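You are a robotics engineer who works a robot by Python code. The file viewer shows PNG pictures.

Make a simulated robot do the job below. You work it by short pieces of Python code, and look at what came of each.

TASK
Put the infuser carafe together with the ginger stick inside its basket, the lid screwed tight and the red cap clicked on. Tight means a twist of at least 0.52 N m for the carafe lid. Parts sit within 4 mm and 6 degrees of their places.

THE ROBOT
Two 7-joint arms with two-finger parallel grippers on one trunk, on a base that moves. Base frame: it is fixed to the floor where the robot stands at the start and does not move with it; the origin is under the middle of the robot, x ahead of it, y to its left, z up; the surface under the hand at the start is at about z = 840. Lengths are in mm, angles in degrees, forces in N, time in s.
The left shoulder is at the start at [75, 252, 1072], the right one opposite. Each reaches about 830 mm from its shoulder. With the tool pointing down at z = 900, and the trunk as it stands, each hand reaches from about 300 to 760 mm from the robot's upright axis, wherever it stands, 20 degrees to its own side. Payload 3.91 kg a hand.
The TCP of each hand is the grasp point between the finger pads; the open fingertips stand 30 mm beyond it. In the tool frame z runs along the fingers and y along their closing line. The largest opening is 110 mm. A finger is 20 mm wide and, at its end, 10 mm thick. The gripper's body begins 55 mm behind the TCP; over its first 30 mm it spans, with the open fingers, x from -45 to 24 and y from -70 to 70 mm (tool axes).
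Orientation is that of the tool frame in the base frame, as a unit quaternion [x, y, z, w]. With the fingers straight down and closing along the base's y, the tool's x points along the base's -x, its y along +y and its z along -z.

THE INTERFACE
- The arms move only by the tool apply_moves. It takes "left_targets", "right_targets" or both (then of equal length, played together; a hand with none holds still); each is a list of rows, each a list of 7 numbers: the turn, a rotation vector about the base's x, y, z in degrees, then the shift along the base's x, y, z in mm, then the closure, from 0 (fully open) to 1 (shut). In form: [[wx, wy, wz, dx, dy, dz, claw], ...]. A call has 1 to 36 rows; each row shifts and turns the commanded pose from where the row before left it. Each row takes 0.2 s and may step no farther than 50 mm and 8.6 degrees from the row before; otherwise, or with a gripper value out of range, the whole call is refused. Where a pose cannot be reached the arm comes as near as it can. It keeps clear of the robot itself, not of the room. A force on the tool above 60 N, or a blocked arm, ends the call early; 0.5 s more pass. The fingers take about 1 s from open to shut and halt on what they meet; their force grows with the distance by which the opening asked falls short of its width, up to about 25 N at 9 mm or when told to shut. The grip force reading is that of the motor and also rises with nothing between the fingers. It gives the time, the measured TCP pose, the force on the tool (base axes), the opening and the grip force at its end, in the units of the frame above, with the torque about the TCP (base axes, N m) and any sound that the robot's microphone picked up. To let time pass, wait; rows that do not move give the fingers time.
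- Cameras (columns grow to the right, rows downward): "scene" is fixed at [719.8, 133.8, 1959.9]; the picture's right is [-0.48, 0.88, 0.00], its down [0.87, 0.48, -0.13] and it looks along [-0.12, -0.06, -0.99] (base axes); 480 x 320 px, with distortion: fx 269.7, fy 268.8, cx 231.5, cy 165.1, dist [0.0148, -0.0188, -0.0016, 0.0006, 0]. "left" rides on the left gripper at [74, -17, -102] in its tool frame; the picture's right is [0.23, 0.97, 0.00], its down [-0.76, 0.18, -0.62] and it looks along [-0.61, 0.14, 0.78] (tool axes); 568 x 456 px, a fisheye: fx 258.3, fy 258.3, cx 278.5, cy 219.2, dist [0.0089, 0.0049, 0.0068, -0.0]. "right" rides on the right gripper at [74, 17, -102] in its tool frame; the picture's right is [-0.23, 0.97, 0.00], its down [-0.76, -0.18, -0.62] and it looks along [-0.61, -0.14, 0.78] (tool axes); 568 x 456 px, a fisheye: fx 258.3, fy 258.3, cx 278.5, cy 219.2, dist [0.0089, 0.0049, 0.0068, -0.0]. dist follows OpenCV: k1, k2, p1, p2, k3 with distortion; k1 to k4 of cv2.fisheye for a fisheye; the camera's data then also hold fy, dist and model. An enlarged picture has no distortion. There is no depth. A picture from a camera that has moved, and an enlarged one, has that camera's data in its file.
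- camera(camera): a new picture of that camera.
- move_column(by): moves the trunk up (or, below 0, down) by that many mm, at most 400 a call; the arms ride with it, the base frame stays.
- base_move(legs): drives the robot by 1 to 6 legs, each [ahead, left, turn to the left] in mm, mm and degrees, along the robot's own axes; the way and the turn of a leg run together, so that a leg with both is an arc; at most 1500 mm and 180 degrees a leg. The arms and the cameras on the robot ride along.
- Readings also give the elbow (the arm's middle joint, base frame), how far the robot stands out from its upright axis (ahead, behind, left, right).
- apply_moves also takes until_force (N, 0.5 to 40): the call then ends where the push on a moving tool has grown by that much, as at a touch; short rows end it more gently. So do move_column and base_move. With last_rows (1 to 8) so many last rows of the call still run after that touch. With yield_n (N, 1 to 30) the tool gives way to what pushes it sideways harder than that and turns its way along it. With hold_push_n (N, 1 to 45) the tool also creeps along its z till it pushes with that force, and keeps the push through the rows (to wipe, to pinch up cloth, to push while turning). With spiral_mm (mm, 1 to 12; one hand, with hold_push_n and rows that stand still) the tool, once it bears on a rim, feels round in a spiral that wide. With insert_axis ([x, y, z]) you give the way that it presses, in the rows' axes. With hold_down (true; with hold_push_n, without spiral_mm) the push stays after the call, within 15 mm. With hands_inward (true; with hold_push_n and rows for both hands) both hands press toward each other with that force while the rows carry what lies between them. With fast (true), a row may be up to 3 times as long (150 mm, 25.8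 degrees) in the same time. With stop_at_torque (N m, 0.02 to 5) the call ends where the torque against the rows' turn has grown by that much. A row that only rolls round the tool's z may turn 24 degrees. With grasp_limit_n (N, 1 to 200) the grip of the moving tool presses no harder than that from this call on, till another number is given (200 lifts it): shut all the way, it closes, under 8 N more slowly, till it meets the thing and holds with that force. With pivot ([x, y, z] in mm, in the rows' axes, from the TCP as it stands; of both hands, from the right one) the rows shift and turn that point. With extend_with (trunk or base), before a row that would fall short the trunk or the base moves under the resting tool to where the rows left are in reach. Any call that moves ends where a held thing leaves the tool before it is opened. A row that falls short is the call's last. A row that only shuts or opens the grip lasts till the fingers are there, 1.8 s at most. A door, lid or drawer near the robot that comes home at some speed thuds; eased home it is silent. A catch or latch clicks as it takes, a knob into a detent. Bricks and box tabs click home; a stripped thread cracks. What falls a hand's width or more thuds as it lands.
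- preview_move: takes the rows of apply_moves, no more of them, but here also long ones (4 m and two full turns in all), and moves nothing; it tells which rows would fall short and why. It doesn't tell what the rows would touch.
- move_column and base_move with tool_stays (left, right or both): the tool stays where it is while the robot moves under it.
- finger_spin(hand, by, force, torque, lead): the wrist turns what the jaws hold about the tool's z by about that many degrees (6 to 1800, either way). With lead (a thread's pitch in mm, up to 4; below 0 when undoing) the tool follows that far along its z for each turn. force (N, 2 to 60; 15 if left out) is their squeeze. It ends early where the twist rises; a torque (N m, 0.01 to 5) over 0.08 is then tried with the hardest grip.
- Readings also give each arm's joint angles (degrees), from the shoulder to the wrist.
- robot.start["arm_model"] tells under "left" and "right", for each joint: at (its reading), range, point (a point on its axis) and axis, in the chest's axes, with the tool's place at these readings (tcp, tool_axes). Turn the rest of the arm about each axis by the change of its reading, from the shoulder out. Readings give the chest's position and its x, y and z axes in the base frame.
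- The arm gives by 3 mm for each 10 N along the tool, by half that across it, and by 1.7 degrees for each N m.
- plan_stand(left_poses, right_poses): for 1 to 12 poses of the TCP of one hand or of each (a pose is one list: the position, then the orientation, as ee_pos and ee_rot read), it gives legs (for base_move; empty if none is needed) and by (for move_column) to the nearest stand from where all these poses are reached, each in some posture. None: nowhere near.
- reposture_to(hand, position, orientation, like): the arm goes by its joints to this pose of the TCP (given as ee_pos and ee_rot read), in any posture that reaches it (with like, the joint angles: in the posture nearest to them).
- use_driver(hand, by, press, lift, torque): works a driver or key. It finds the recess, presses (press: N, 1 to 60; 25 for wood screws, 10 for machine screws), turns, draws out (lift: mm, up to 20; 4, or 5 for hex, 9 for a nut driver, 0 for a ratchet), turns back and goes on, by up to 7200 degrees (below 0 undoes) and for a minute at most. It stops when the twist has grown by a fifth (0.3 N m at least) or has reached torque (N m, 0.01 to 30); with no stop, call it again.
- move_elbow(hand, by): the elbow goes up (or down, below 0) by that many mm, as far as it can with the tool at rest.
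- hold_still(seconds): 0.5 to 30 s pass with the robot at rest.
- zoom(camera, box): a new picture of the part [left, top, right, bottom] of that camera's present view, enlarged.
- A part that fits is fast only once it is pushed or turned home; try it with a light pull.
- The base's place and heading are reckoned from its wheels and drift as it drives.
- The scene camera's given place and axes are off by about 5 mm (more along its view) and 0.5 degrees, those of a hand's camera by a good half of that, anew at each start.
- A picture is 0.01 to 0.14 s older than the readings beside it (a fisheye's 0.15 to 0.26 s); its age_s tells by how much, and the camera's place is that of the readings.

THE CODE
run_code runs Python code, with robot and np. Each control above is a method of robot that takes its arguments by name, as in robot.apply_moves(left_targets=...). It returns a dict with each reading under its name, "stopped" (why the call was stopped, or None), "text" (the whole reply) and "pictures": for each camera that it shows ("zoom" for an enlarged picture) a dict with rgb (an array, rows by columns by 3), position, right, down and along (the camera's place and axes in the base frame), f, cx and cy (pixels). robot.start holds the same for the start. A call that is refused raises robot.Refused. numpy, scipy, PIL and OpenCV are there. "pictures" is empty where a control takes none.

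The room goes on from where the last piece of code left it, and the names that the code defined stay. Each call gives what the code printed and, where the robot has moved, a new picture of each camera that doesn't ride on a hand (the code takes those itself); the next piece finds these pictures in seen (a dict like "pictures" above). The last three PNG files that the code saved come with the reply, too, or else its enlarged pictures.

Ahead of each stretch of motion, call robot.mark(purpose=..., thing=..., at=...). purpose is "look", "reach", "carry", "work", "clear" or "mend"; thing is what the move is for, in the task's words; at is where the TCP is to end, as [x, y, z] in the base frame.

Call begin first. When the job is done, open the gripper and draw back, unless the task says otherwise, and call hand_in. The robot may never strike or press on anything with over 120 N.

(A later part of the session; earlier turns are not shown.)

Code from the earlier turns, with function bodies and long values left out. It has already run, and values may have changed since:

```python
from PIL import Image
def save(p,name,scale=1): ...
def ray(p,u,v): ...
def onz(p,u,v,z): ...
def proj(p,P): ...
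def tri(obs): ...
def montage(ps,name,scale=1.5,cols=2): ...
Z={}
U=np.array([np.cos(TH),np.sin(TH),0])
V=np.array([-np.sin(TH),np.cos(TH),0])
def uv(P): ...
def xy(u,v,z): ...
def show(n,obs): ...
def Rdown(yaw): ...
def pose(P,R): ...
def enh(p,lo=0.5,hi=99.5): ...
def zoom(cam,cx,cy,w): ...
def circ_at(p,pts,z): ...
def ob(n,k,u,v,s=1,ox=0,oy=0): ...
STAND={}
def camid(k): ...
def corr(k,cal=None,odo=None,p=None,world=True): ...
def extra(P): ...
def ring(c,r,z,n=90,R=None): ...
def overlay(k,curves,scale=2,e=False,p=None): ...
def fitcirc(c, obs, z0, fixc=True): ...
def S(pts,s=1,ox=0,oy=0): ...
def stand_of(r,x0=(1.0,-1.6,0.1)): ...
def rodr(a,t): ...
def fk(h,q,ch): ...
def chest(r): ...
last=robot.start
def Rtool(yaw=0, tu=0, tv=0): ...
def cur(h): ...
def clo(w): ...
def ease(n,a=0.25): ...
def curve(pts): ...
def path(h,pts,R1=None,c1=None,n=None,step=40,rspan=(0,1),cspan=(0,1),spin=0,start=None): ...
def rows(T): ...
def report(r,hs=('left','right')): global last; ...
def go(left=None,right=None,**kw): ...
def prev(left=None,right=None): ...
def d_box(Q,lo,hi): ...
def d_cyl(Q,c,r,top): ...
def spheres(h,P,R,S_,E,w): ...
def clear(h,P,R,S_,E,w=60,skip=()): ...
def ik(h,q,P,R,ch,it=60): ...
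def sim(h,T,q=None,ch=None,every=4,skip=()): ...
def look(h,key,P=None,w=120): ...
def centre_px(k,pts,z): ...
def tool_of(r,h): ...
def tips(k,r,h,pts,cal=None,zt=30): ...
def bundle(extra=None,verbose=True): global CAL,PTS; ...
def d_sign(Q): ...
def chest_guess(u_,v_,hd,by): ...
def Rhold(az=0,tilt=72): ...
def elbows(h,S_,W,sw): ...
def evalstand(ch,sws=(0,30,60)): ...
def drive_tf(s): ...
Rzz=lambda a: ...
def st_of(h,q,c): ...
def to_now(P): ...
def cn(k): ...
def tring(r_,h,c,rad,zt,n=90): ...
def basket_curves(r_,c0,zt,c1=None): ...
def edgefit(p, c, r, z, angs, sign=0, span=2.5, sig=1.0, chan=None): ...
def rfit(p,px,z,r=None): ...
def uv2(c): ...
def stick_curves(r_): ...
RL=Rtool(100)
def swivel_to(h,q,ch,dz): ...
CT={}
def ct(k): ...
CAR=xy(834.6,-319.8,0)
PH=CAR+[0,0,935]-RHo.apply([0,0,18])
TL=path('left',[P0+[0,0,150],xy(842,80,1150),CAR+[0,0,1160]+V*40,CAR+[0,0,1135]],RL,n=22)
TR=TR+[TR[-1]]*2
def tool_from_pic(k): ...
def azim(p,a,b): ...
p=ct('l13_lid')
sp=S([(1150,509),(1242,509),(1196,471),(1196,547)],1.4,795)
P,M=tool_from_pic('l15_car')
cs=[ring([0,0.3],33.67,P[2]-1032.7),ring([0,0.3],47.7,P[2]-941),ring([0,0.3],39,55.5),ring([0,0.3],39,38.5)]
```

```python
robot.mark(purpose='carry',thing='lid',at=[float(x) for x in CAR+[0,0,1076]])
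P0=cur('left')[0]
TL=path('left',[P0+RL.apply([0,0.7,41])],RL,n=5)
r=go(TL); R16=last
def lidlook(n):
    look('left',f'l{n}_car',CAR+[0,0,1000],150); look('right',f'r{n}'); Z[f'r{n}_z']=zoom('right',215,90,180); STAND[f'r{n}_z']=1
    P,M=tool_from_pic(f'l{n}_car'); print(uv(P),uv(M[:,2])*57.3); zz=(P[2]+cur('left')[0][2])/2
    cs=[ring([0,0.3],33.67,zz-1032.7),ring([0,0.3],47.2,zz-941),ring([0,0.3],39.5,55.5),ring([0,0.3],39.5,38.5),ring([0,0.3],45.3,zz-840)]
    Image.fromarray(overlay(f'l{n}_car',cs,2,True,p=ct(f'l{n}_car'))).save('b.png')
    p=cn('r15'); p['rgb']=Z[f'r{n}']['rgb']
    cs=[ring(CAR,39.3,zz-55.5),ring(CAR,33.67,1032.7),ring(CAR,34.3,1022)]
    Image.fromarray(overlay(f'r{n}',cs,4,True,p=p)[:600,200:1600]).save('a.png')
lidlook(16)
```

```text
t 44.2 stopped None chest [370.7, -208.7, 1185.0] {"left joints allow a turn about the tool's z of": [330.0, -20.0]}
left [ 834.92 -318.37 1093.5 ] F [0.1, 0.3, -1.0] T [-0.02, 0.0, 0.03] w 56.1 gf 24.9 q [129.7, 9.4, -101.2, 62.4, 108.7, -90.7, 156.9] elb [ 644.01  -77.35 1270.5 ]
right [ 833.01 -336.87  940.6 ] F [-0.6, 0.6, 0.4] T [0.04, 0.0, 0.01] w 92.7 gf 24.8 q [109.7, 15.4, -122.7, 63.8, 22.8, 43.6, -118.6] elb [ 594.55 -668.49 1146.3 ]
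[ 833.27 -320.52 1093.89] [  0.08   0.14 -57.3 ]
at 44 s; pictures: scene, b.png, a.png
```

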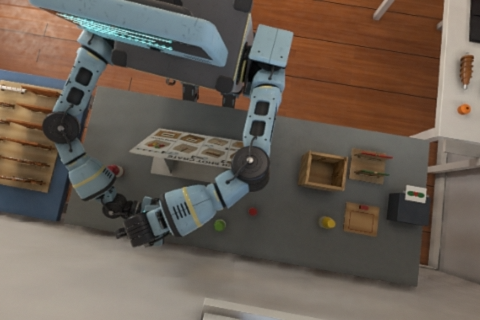

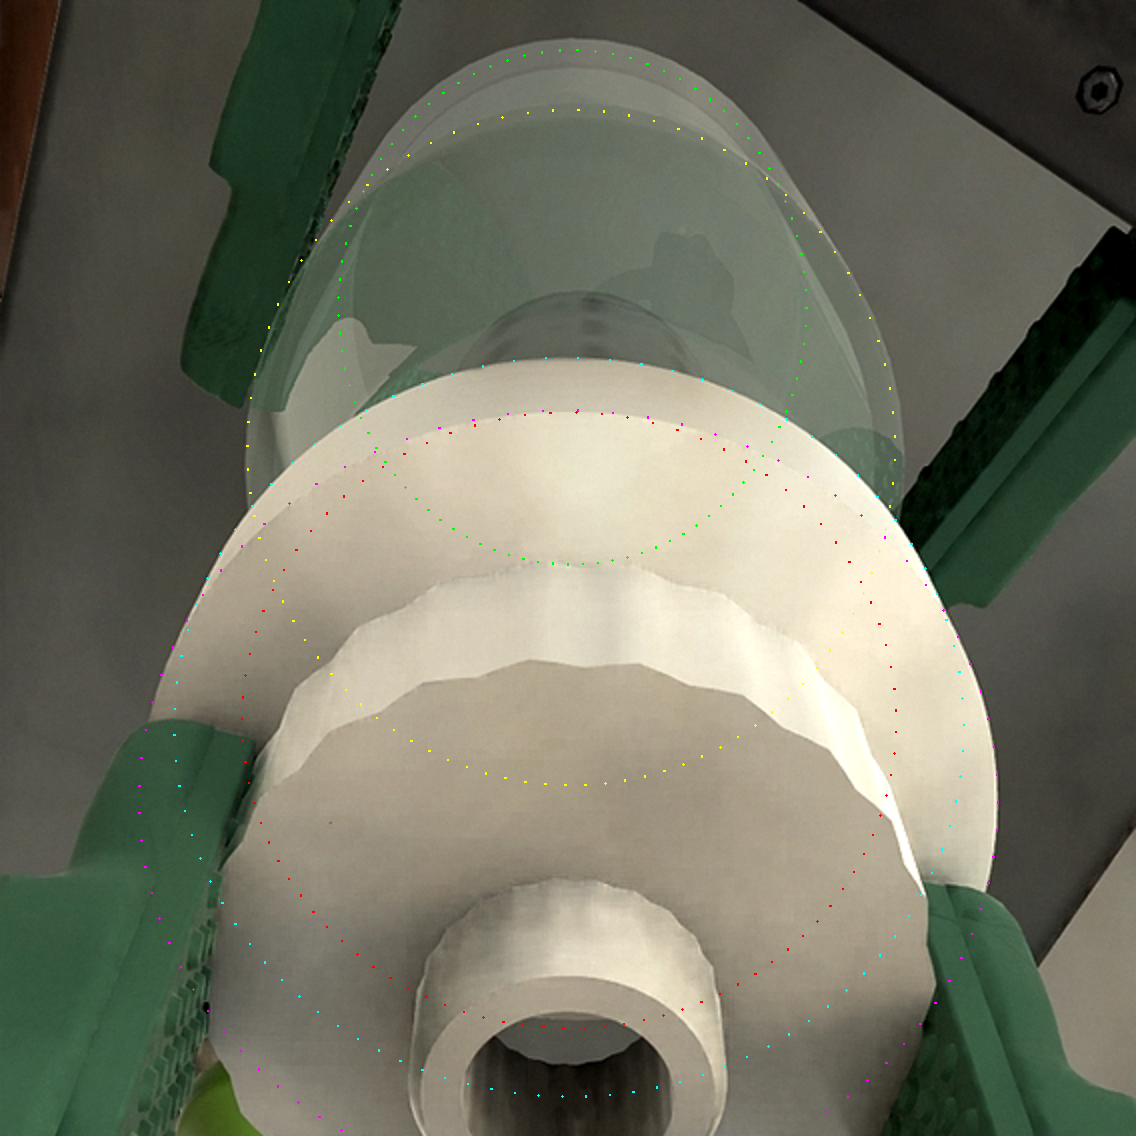

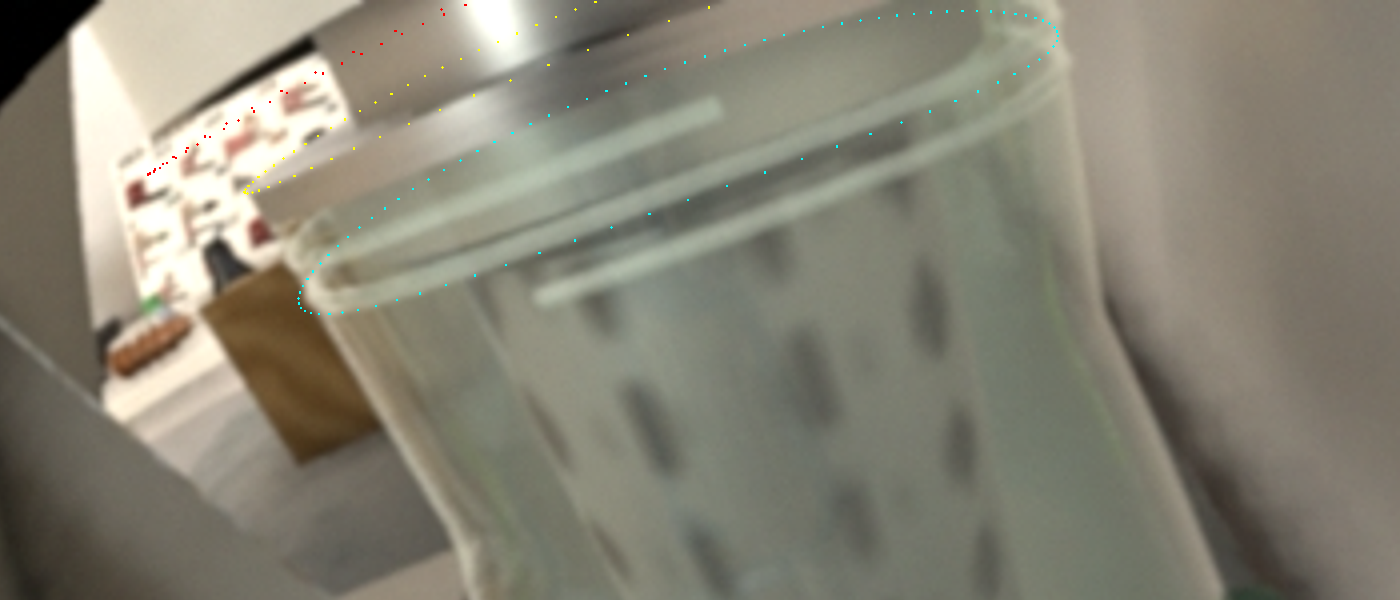

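```python
d=RL.apply([0.3,0.6,4])
r=go([[0,0,0,*map(float,d),1]]+[[0,0,0,0,0,dz,1] for dz in (-3,-3,-3,-3,-2.5,-2.5,-2.5,-2.5)],until_force=5); R17=last
lidlook(17)
```

```text
t 46.2 stopped stopped in row 8 (left hand): the force on the tool changed by as much as was asked; the commanded pose now lies on the row's line, as far along as the tool got chest [370.6, -208.6, 1184.9] {"left joints allow a turn about the tool's z of": [330.0, -10.0], 'stopped in row 8 (left hand)': "the force on the tool changed by as much as was asked; the commanded pose now lies on the row's line, as far along as the tool got"}
left [ 834.1  -318.29 1077.7 ] F [-0.8, 2.3, 0.9] T [0.09, 0.07, 0.03] w 55.9 gf 24.7 q [128.3, 9.7, -101.4, 63.6, 107.5, -89.5, 157.7] elb [ 649.46  -74.48 1265.3 ]
right [ 832.62 -337.37  941.1 ] F [0.3, -0.1, -0.7] T [0.02, 0.01, -0.01] w 92.7 gf 25.6 q [109.6, 15.5, -122.6, 63.8, 22.8, 43.7, -118.6] elb [ 592.53 -667.58 1145.9 ]
[ 832.2  -320.24 1079.19] [ -0.04   0.26 -57.3 ]
at 46 s; pictures: scene, b.png, a.png
```

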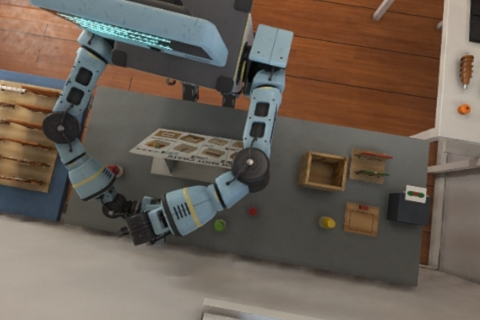

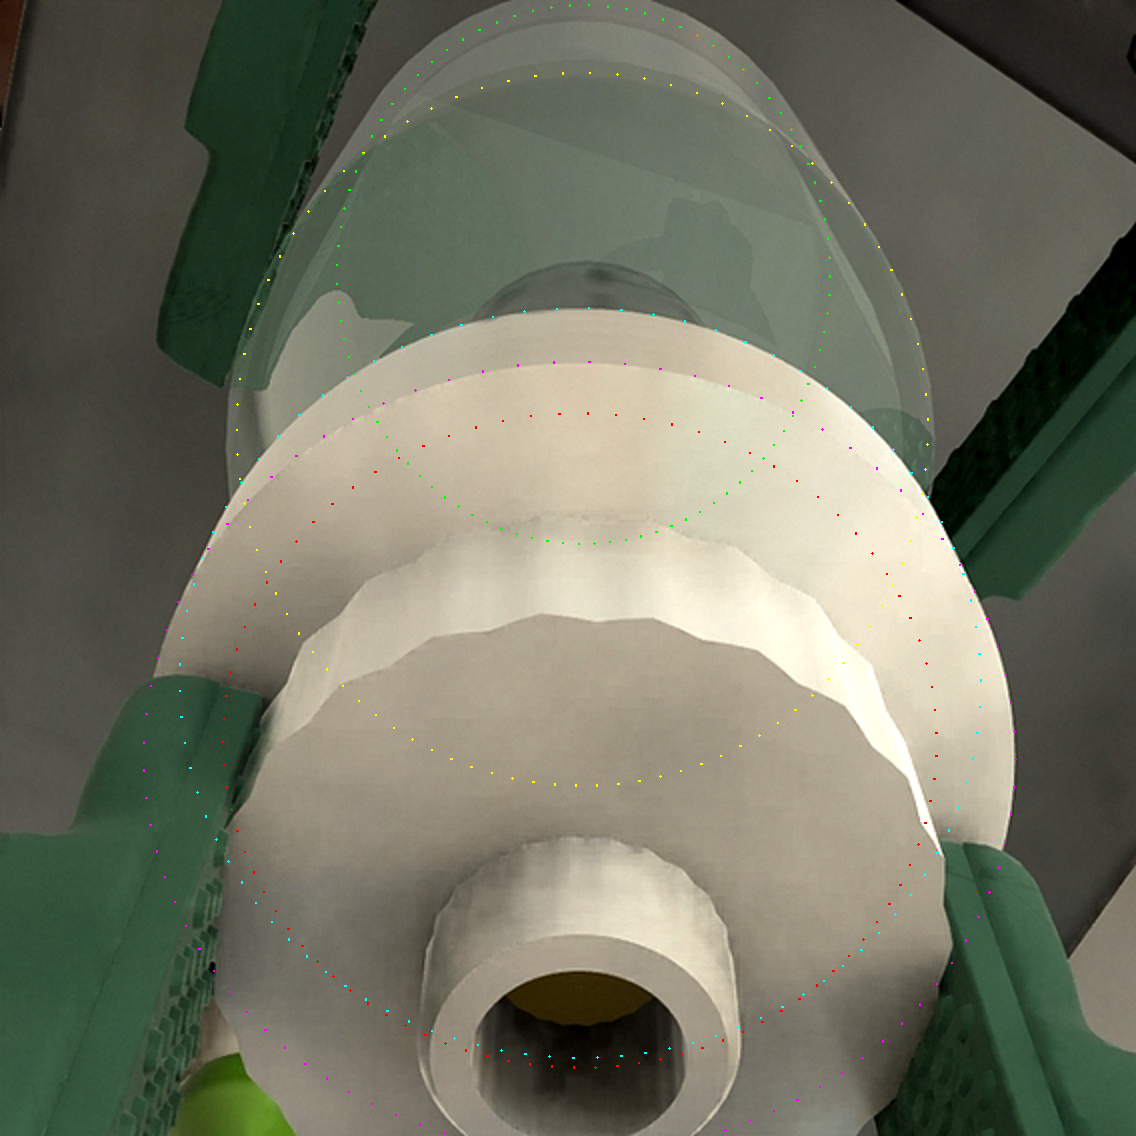

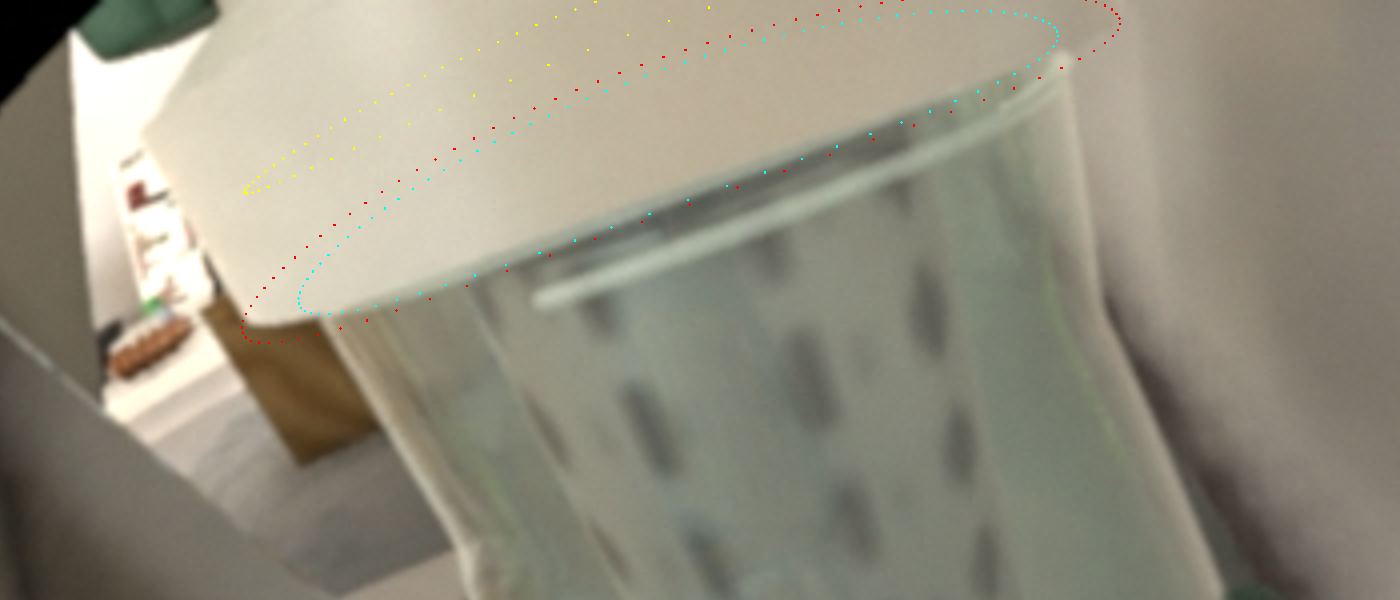

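```python
rw=[[0,0,-a,0,0,0,1] for a in [8]+[16]*13+[10]*10+[6]]; print(sum(x[2] for x in rw))
pv=robot.preview_move(left_targets=rw); print(pv['text'])
if 'every row' in pv['text']:
    robot.mark(purpose='work',thing='lid',at=[float(x) for x in CAR+[0,0,1074]])
    r=go(rw,hold_push_n=6,stop_at_torque=0.3); R18=last
    print('turned',np.degrees((cur('left')[1]*RL.inv()).as_rotvec()))
    lidlook(18)
```

```text
-322
every row is in reach
t 51.6 stopped None chest [370.4, -208.4, 1185.0] {"left joints allow a turn about the tool's z of": [10.0, -330.0]}
left [ 834.9  -319.63 1073.6 ] F [-2.5, 3.0, 3.8] T [0.2, 0.11, 0.09] w 55.9 gf 24.7 q [116.0, 9.8, -79.4, 64.0, 88.0, -101.7, -162.0] elb [ 658.63  -70.06 1201.9 ]
right [ 832.75 -337.31  941.1 ] F [1.9, -1.3, 0.3] T [0.04, 0.07, -0.1] w 92.7 gf 25.0 q [109.6, 15.6, -122.6, 63.9, 22.9, 43.5, -118.6] elb [ 592.53 -667.58 1145.9 ]
turned [ 0.1  -0.06 38.15]
[ 832.26 -321.4  1073.33] [  0.04   0.18 -57.3 ]
at 52 s; pictures: scene, b.png, a.png
```

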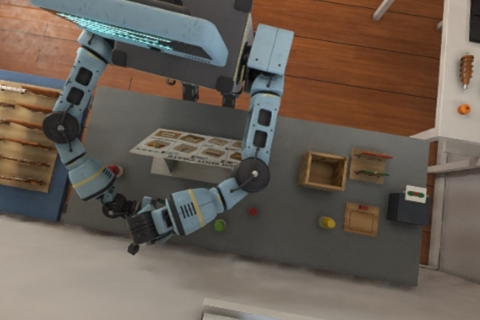

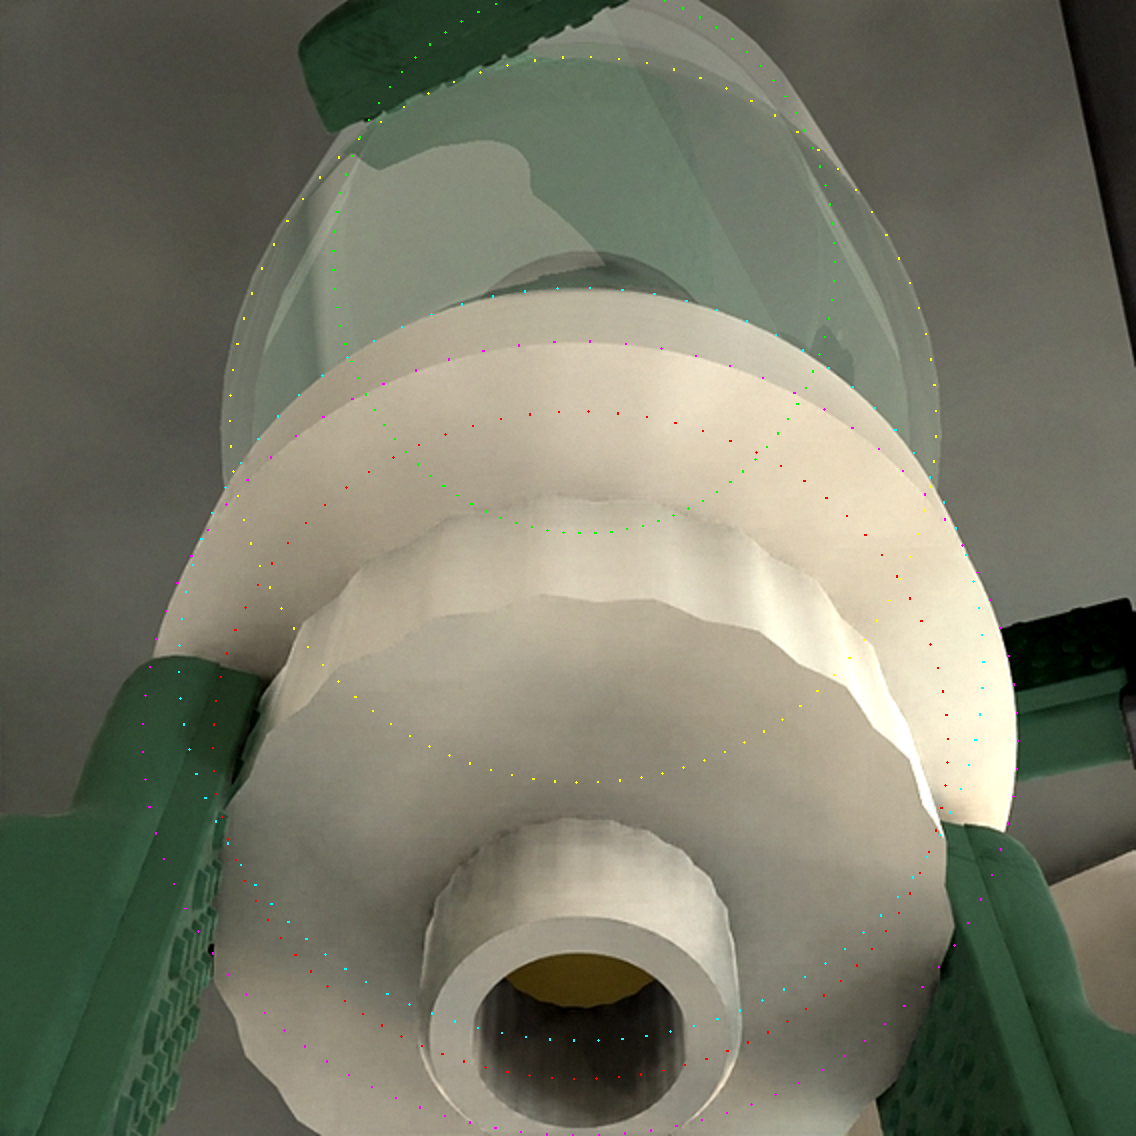

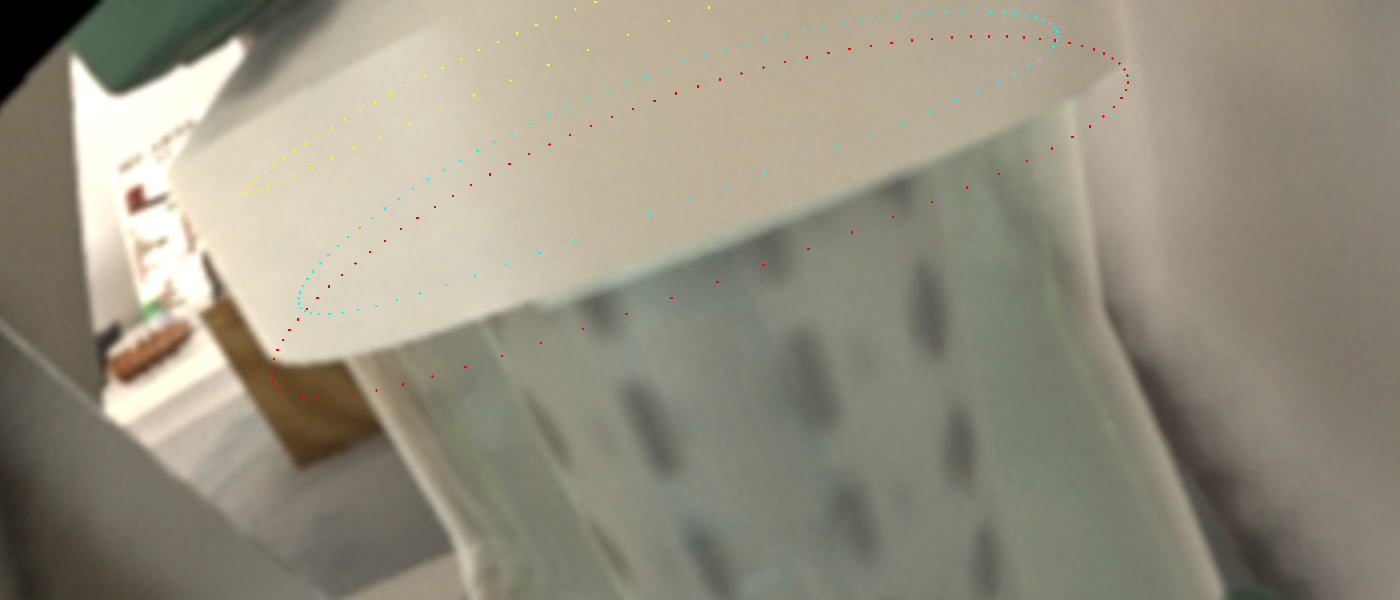

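```python
def nowclear():
    for h in ('left','right'):
        p,r_,pts,ax=fk(h,last[h+'_joint angles'],chest(last)); print(h,[c for c in clear(h,p,r_,pts[1],pts[3],last[h+'_grip_width']) if c[2]!='carafe'][:3])
nowclear()
P0,R0=cur('left')
T=[(np.array(R17['left_ee_pos']),Rzz(-a)*RL,.5) for a in np.linspace(0,322,21)]; sim('left',T,R17['left_joint angles'],every=5)
T=[(P0,Rzz(a)*R0,.5) for a in np.linspace(0,200,11)]; sim('left',T,every=5)
Z['s18']=zoom('scene',215,160,130); save(Z['s18'],'a.png',2)
```

```text
left [(38, 'upper', 'sign'), (40, 'fore', 'sign'), (125, 'body', 'sign')]
right [(43, 'fore', 'red'), (54, 'fore', 'orange'), (74, 'body', 'table')]
0 [ 834. -318. 1078.] q [ 128.   10. -101.   64.  108.  -89.  158.] e0.000 elb [ 647.  -73. 1262.] [(18, 'fing', 'carafe'), (90, 'upper', 'sign')]
5 [ 834. -318. 1078.] q [125.  10. -96.  64. 103. -92.  78.] e0.000 elb [ 650.  -71. 1249.] [(18, 'fing', 'carafe'), (79, 'upper', 'sign')]
10 [ 834. -318. 1078.] q [123.  11. -92.  64. 100. -94.  -2.] e0.000 elb [ 652.  -70. 1239.] [(18, 'fing', 'carafe'), (71, 'upper', 'sign')]
15 [ 834. -318. 1078.] q [122.  11. -89.  64.  97. -96. -82.] e0.000 elb [ 654.  -71. 1231.] [(18, 'fing', 'carafe'), (64, 'upper', 'sign')]
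20 [ 834. -318. 1078.] q [ 121.   10.  -87.   64.   95.  -97. -162.] e0.000 elb [ 654.  -71. 1226.] [(18, 'fing', 'carafe'), (59, 'upper', 'sign')]
0 [ 835. -320. 1074.] q [ 116.   10.  -79.   64.   88. -102. -162.] e0.000 elb [ 657.  -75. 1203.] [(14, 'fing', 'carafe'), (38, 'upper', 'sign')]
5 [ 835. -320. 1074.] q [ 115.   10.  -78.   64.   87. -102.  -62.] e0.000 elb [ 657.  -76. 1200.] [(14, 'fing', 'carafe'), (36, 'upper', 'sign')]
10 [ 835. -320. 1074.] q [ 115.   10.  -77.   64.   86. -103.   38.] e0.001 elb [ 657.  -76. 1196.] [(14, 'fing', 'carafe'), (32, 'upper', 'sign')]
at 52 s; pictures: a.png
```

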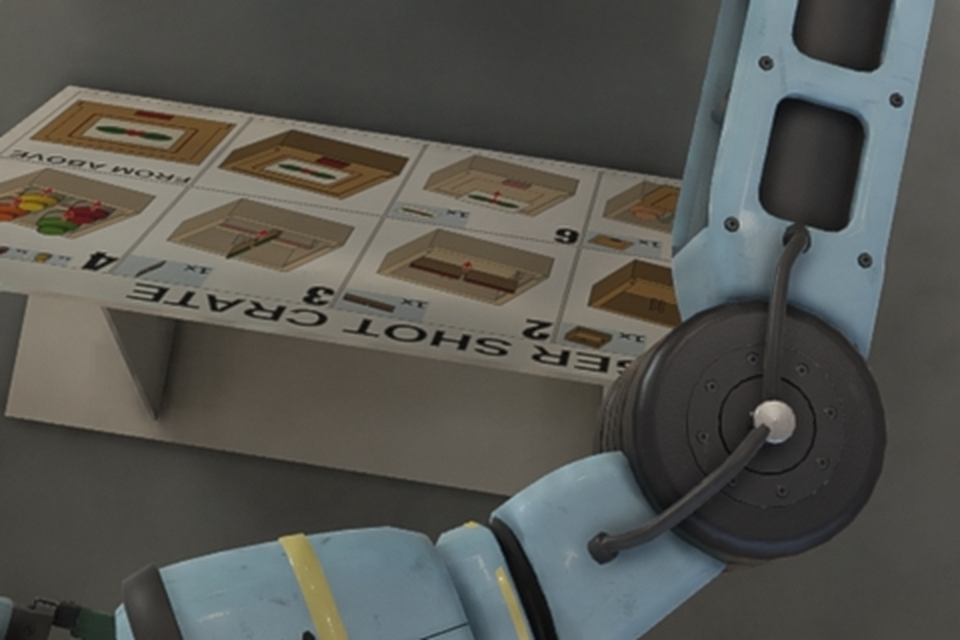

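```python
robot.mark(purpose='work',thing='lid',at=[float(x) for x in CAR+[0,0,1073]])
r=go([[0,0,0,-0.3,0.4,1.2,clo(69)],[0]*6+[clo(69)]])
assert r['left_grip_width']>65
r=robot.move_elbow(hand='left',by=105); report(r); nowclear()
assert r['stopped'] is None
r=go([[0,0,a,0,0,0,clo(69)] for a in [12]+[23.5]*8+[10]]); nowclear(); R19=last
look('left','l19_lid',CAR+[0,0,1055],230); save(Z['l19_lid'],'a.png',2)
```

```text
t 52.3 stopped None chest [370.8, -208.6, 1184.9] {"left joints allow a turn about the tool's z of": [10.0, -330.0]}
left [ 835.05 -320.11 1073.1 ] F [-0.1, 0.9, 0.4] T [0.03, 0.01, -0.05] w 68.9 gf 0.1 q [116.0, 9.9, -79.5, 64.2, 88.0, -101.6, -162.5] elb [ 658.63  -70.06 1201.9 ]
right [ 832.76 -336.99  941.  ] F [0.2, 0.1, -0.4] T [0.09, 0.03, -0.07] w 92.7 gf 24.8 q [109.7, 15.4, -122.7, 63.8, 22.8, 43.7, -118.5] elb [ 591.15 -667.31 1145.3 ]
t 54.1 stopped None chest [370.4, -208.5, 1184.8] {}
left [ 835.66 -319.89 1073.1 ] F [-0.1, 1.1, 0.2] T [0.0, -0.01, 0.0] w 68.9 gf 0.1 q [138.6, 5.7, -121.8, 64.1, 126.3, -78.3, -169.6] elb [ 630.43  -91.35 1308.6 ]
right [ 832.72 -337.09  941.  ] F [-0.9, 1.6, 0.5] T [-0.08, -0.03, 0.03] w 92.7 gf 24.9 q [110.0, 15.6, -122.6, 64.0, 22.7, 43.6, -118.5] elb [ 594.95 -668.85 1146.2 ]
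left [(125, 'body', 'sign'), (130, 'upper', 'sign'), (140, 'fore', 'sign')]
right [(45, 'fore', 'red'), (56, 'fore', 'orange'), (76, 'body', 'table')]
t 56.6 stopped None chest [370.1, -208.2, 1184.5] {"left joints allow a turn about the tool's z of": [220.0, -140.0]}
left [ 835.12 -319.6  1072.5 ] F [0.1, -0.8, 0.0] T [0.01, -0.05, -0.02] w 68.9 gf 0.0 q [141.0, 3.6, -127.8, 63.7, 132.5, -75.6, 38.1] elb [ 623.56 -102.83 1317.8 ]
right [ 832.82 -337.12  941.  ] F [0.4, 0.7, -0.5] T [0.01, -0.12, -0.05] w 92.7 gf 24.8 q [109.7, 15.4, -122.6, 63.7, 22.7, 43.7, -118.5] elb [ 590.78 -668.98 1145.4 ]
left [(116, 'cam', 'sign'), (139, 'upper', 'sign'), (144, 'fore', 'sign')]
right [(44, 'fore', 'red'), (55, 'fore', 'orange'), (74, 'body', 'table')]
at 57 s; pictures: scene, a.png
```

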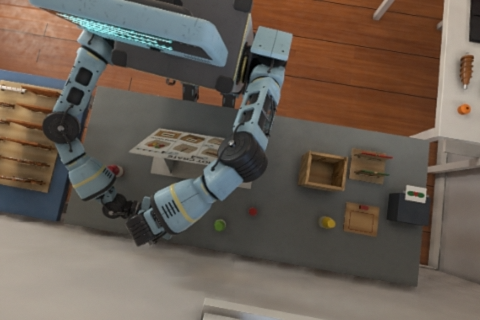

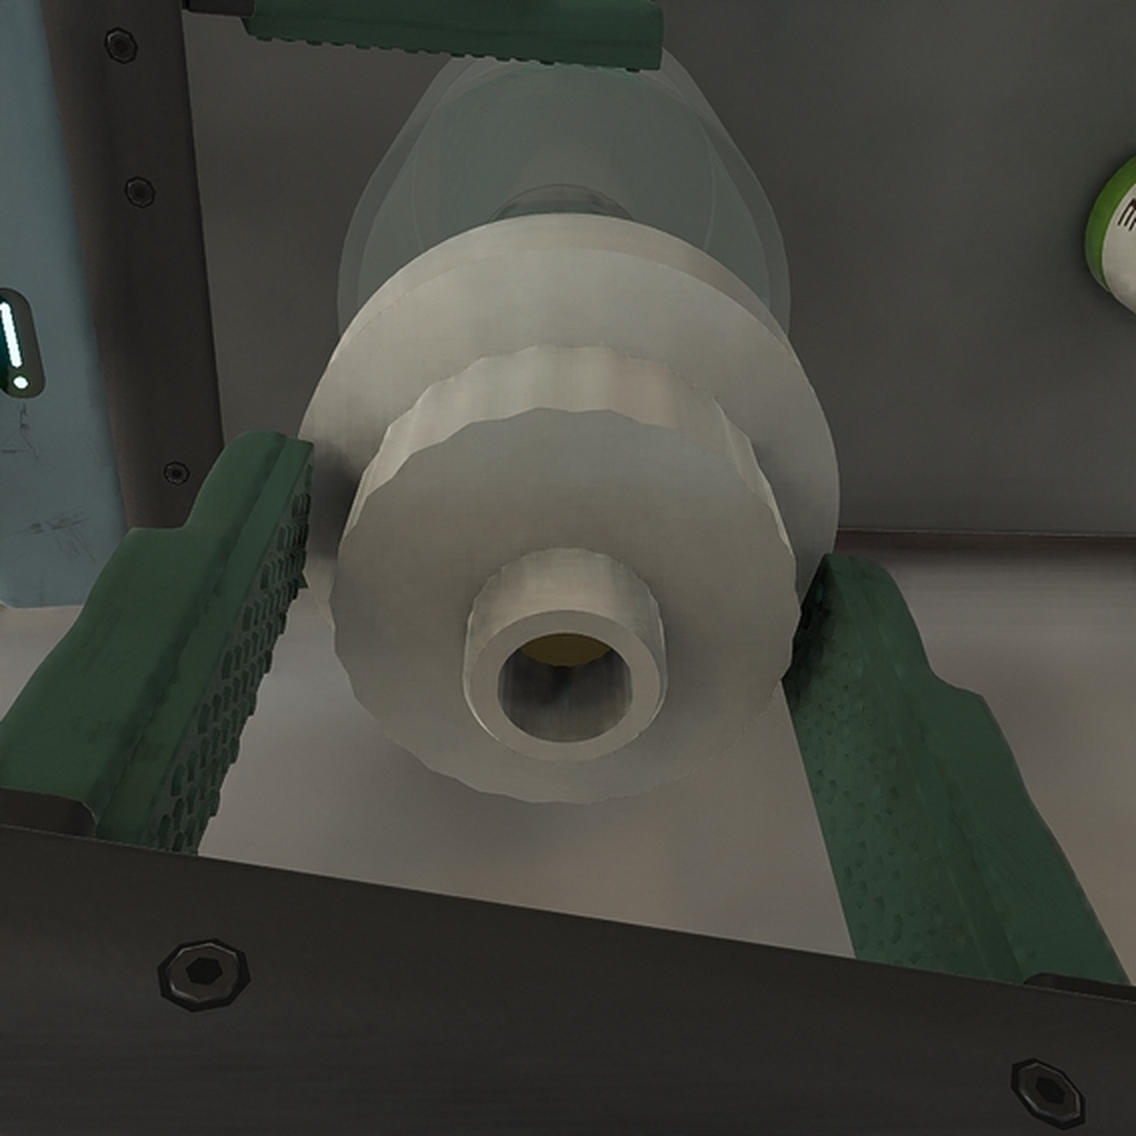

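```python
p=ct('l19_lid'); sp=S([(498,687),(633,687),(565,633),(565,743)],2)
best=min(((abs(circ_at(p,sp,z)[1]-7.98),z) for z in np.arange(-5,5,.1))); c_=circ_at(p,sp,best[1])[0]; print(best,c_,circ_at(p,sp,0))
c_=circ_at(p,sp,0)[0]
R0=cur('left')[1]; d=R0.apply([c_[0]*.7,(c_[1]-0.3),0]); assert np.linalg.norm(d)<4
r=go([[0,0,0,*map(float,d),clo(69)],[0]*6+[1]])
Rs=cur('left')[1]
r=go([[0,0,-a,0,0,0,1] for a in [5]+[8]*24],hold_push_n=5,stop_at_torque=0.4); R20=last
print('turned',np.degrees((cur('left')[1]*Rs.inv()).as_rotvec())); nowclear()
lidlook(20)
```

```text
(np.float64(0.002305501611136407), np.float64(-1.7763568394002505e-14)) [0.05 0.56] (array([0.05, 0.56]), np.float64(7.982305501611133))
t 57.7 stopped None chest [370.4, -208.3, 1186.1] {"left joints allow a turn about the tool's z of": [220.0, -140.0]}
left [ 834.94 -318.9  1071.9 ] F [1.3, 0.8, 0.3] T [0.02, 0.01, 0.01] w 57.0 gf 24.5 q [139.9, 4.5, -125.6, 63.9, 130.1, -76.4, 39.0] elb [ 625.63  -97.2  1312.5 ]
right [ 832.82 -337.12  941.  ] F [-0.8, 0.1, -0.1] T [-0.05, 0.05, -0.06] w 92.7 gf 24.9 q [109.5, 15.4, -122.6, 63.6, 22.8, 43.7, -118.6] elb [ 590.78 -668.98 1145.4 ]
t 63.2 stopped None chest [370.3, -208.4, 1186.1] {"left joints allow a turn about the tool's z of": [20.0, -330.0]}
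left [ 834.42 -320.1  1071.  ] F [0.3, -0.7, 4.0] T [-0.03, 0.04, 0.09] w 57.0 gf 25.0 q [123.7, 10.4, -94.5, 63.9, 101.1, -92.6, -150.1] elb [ 651.6   -70.47 1241.  ]
right [ 832.69 -337.18  941.  ] F [-0.3, 0.3, -0.2] T [-0.01, 0.01, -0.06] w 92.7 gf 25.1 q [109.5, 15.4, -122.6, 63.7, 22.8, 43.6, -118.6] elb [ 591.06 -666.96 1143.9 ]
turned [ -0.19   0.01 163.02]
left [(73, 'upper', 'sign'), (77, 'fore', 'sign'), (132, 'body', 'sign')]
right [(45, 'fore', 'red'), (56, 'fore', 'orange'), (75, 'body', 'table')]
[ 833.06 -322.02 1071.5 ] [ -0.22  -0.13 -57.3 ]
at 63 s; pictures: scene, b.png, a.png
```

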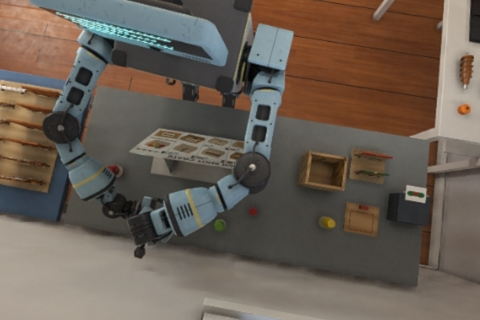

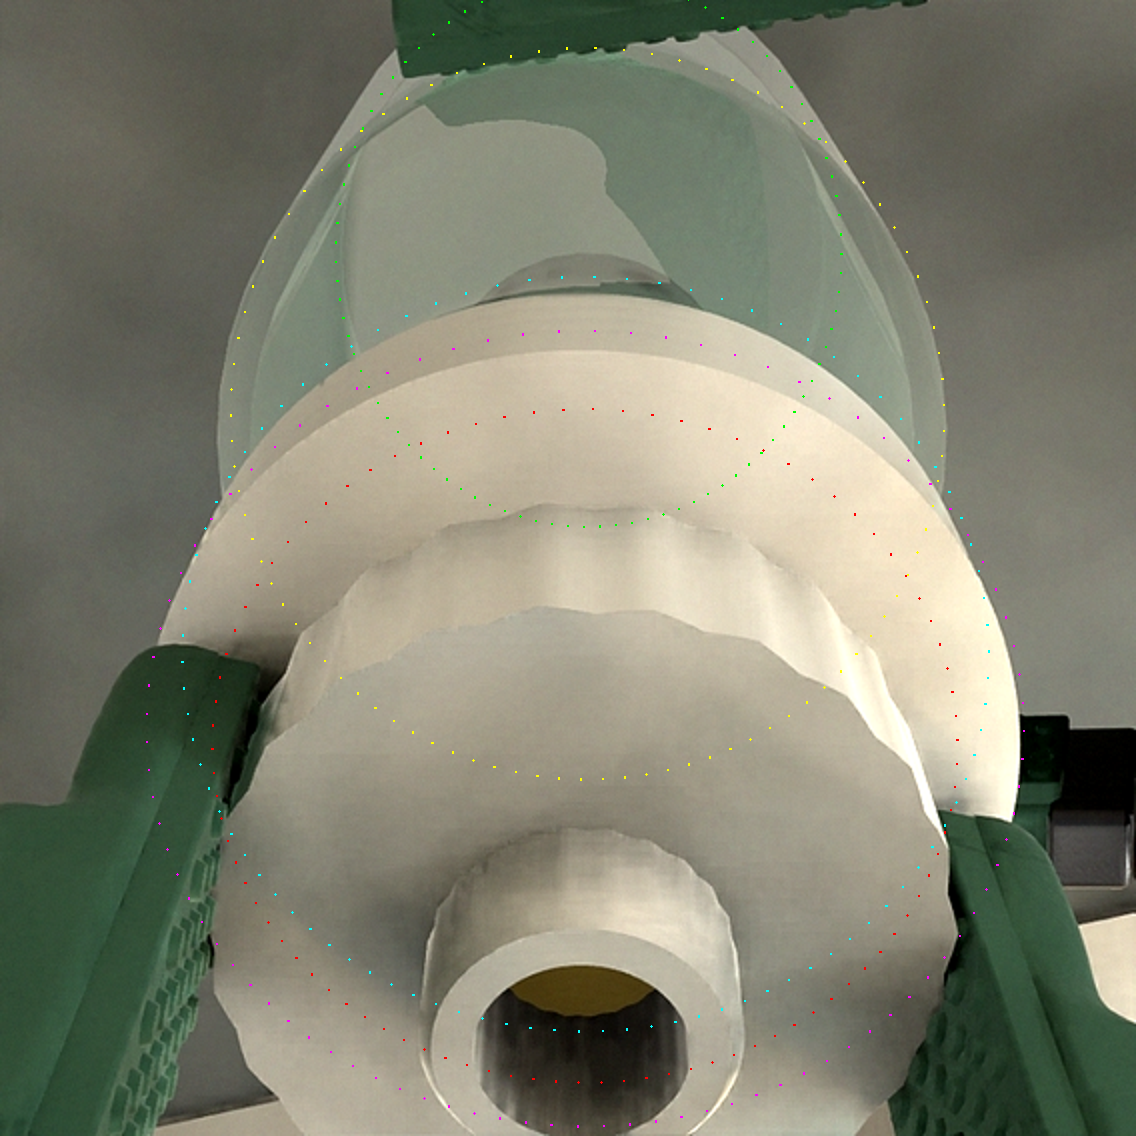

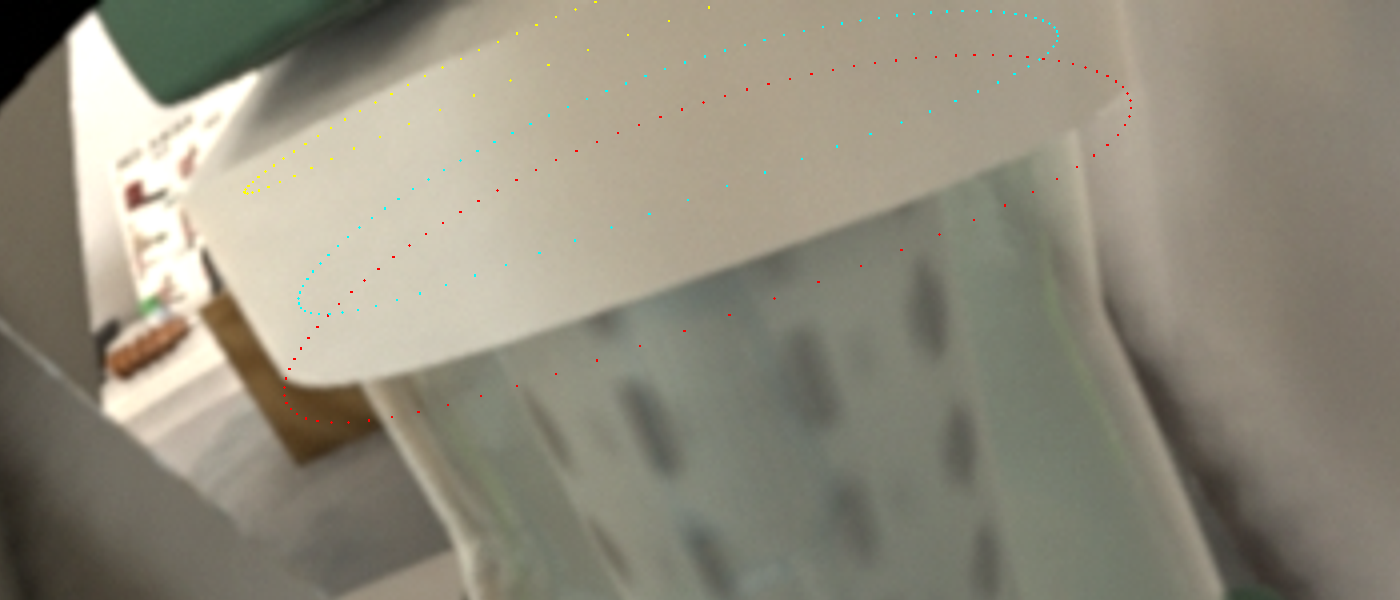

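```python
robot.mark(purpose='work',thing='lid',at=[float(x) for x in CAR+[0,0,1070]])
r=go([[0,0,0,0,0,1.8,clo(69)],[0]*6+[clo(69)]]+[[0,0,a,0,0,0,clo(69)] for a in [12]+[23.5]*9+[10]]); nowclear()
assert r['stopped'] is None
if last['left_elbow'][2]<1285:
    r=robot.move_elbow(hand='left',by=float(1315-last['left_elbow'][2])); report(r); nowclear()
look('left','l21_lid',CAR+[0,0,1055],230); R21=last
p=ct('l21_lid'); px=edgefit(p,[0,0],8,0,np.arange(0,360,8),sign=1,span=3); c_,r_,e_=rfit(p,px,0); print(c_,r_,e_)
Image.fromarray(overlay('l21_lid',[ring(c_,r_,0)],1.5,p=p)).save('c.png')
R0=cur('left')[1]; d=R0.apply([c_[0]*.7,(c_[1]-0.3),0]); assert np.linalg.norm(d)<3 and e_<0.2
r=go([[0,0,0,*map(float,d),clo(69)],[0]*6+[1]] if np.linalg.norm(d)>0.5 else [[0]*6+[1]])
Rs=cur('left')[1]
r=go([[0,0,-a,0,0,0,1] for a in [5]+[8]*29],hold_push_n=5,stop_at_torque=0.45); R22=last
print('turned',np.degrees((cur('left')[1]*Rs.inv()).as_rotvec())); nowclear()
lidlook(22)
```

```text
t 66.3 stopped None chest [369.5, -208.6, 1186.5] {"left joints allow a turn about the tool's z of": [250.0, -100.0]}
left [ 834.46 -319.69 1070.7 ] F [-0.8, 0.4, -0.2] T [-0.01, 0.01, 0.0] w 68.6 gf 0.0 q [132.1, 8.5, -110.6, 64.1, 115.1, -83.7, 80.4] elb [ 642.41  -78.59 1283.6 ]
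right [ 832.79 -337.22  941.  ] F [-0.4, 1.2, -0.3] T [0.12, 0.03, -0.08] w 92.7 gf 25.2 q [109.4, 15.3, -122.7, 63.4, 22.8, 43.8, -118.6] elb [ 594.88 -665.11 1146.  ]
left [(107, 'upper', 'sign'), (115, 'fore', 'sign'), (128, 'cam', 'sign')]
right [(45, 'fore', 'red'), (56, 'fore', 'orange'), (75, 'body', 'table')]
t 67.2 stopped None chest [370.5, -208.8, 1185.4] {}
left [ 834.55 -320.04 1071.  ] F [0.0, -0.6, 1.0] T [-0.01, -0.02, 0.02] w 68.6 gf 0.0 q [138.9, 5.2, -123.7, 64.1, 127.9, -77.1, 76.4] elb [ 631.21  -94.59 1311.  ]
right [ 832.79 -337.22  941.  ] F [0.2, -0.1, 0.0] T [-0.06, 0.02, -0.02] w 92.7 gf 25.1 q [109.6, 15.4, -122.6, 63.7, 22.7, 43.7, -118.5] elb [ 594.88 -665.11 1146.  ]
left [(129, 'cam', 'sign'), (132, 'upper', 'sign'), (140, 'fore', 'sign')]
right [(44, 'fore', 'red'), (55, 'fore', 'orange'), (75, 'body', 'table')]
[-2.23  0.04] 8.126910903620958 0.03390312681538532
t 68.3 stopped None chest [370.4, -208.7, 1185.4] {"left joints allow a turn about the tool's z of": [250.0, -100.0]}
left [ 835.99 -318.63 1070.6 ] F [0.4, -0.3, 2.4] T [0.04, 0.02, -0.05] w 57.1 gf 25.1 q [138.7, 5.2, -123.5, 63.8, 127.7, -77.2, 76.2] elb [ 629.61  -95.83 1311.1 ]
right [ 832.79 -337.22  941.  ] F [-0.6, 0.3, 0.2] T [0.03, -0.01, 0.01] w 92.7 gf 24.9 q [109.5, 15.4, -122.6, 63.6, 22.6, 43.7, -118.5] elb [ 594.88 -665.11 1146.  ]
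t 73.8 stopped stopped in row 25 (left hand): the torque grew by the amount asked; the commanded pose is now the measured one chest [370.6, -208.8, 1185.3] {"left joints allow a turn about the tool's z of": [70.0, -280.0], 'stopped in row 25 (left hand)': 'the torque grew by the amount asked; the commanded pose is now the measured one'}
left [ 833.6  -319.71 1069.3 ] F [-1.7, -0.3, -0.9] T [-0.02, -0.04, -0.56] w 57.1 gf 24.8 q [123.5, 10.5, -94.4, 64.2, 101.1, -92.7, -103.5] elb [ 651.14  -69.67 1238.5 ]
right [ 832.53 -337.34  941.  ] F [2.9, 0.9, 0.4] T [-0.01, 0.04, 0.47] w 92.7 gf 24.9 q [109.6, 15.5, -122.5, 63.8, 22.6, 43.7, -118.4] elb [ 590.96 -667.24 1144.4 ]
turned [  0.21  -0.08 173.08]
left [(71, 'upper', 'sign'), (75, 'fore', 'sign'), (139, 'body', 'sign')]
right [(44, 'fore', 'red'), (55, 'fore', 'orange'), (75, 'body', 'table')]
[ 833.45 -320.68 1068.54] [ -0.35  -0.12 -57.3 ]
at 74 s; pictures: scene, c.png, b.png, a.png
```

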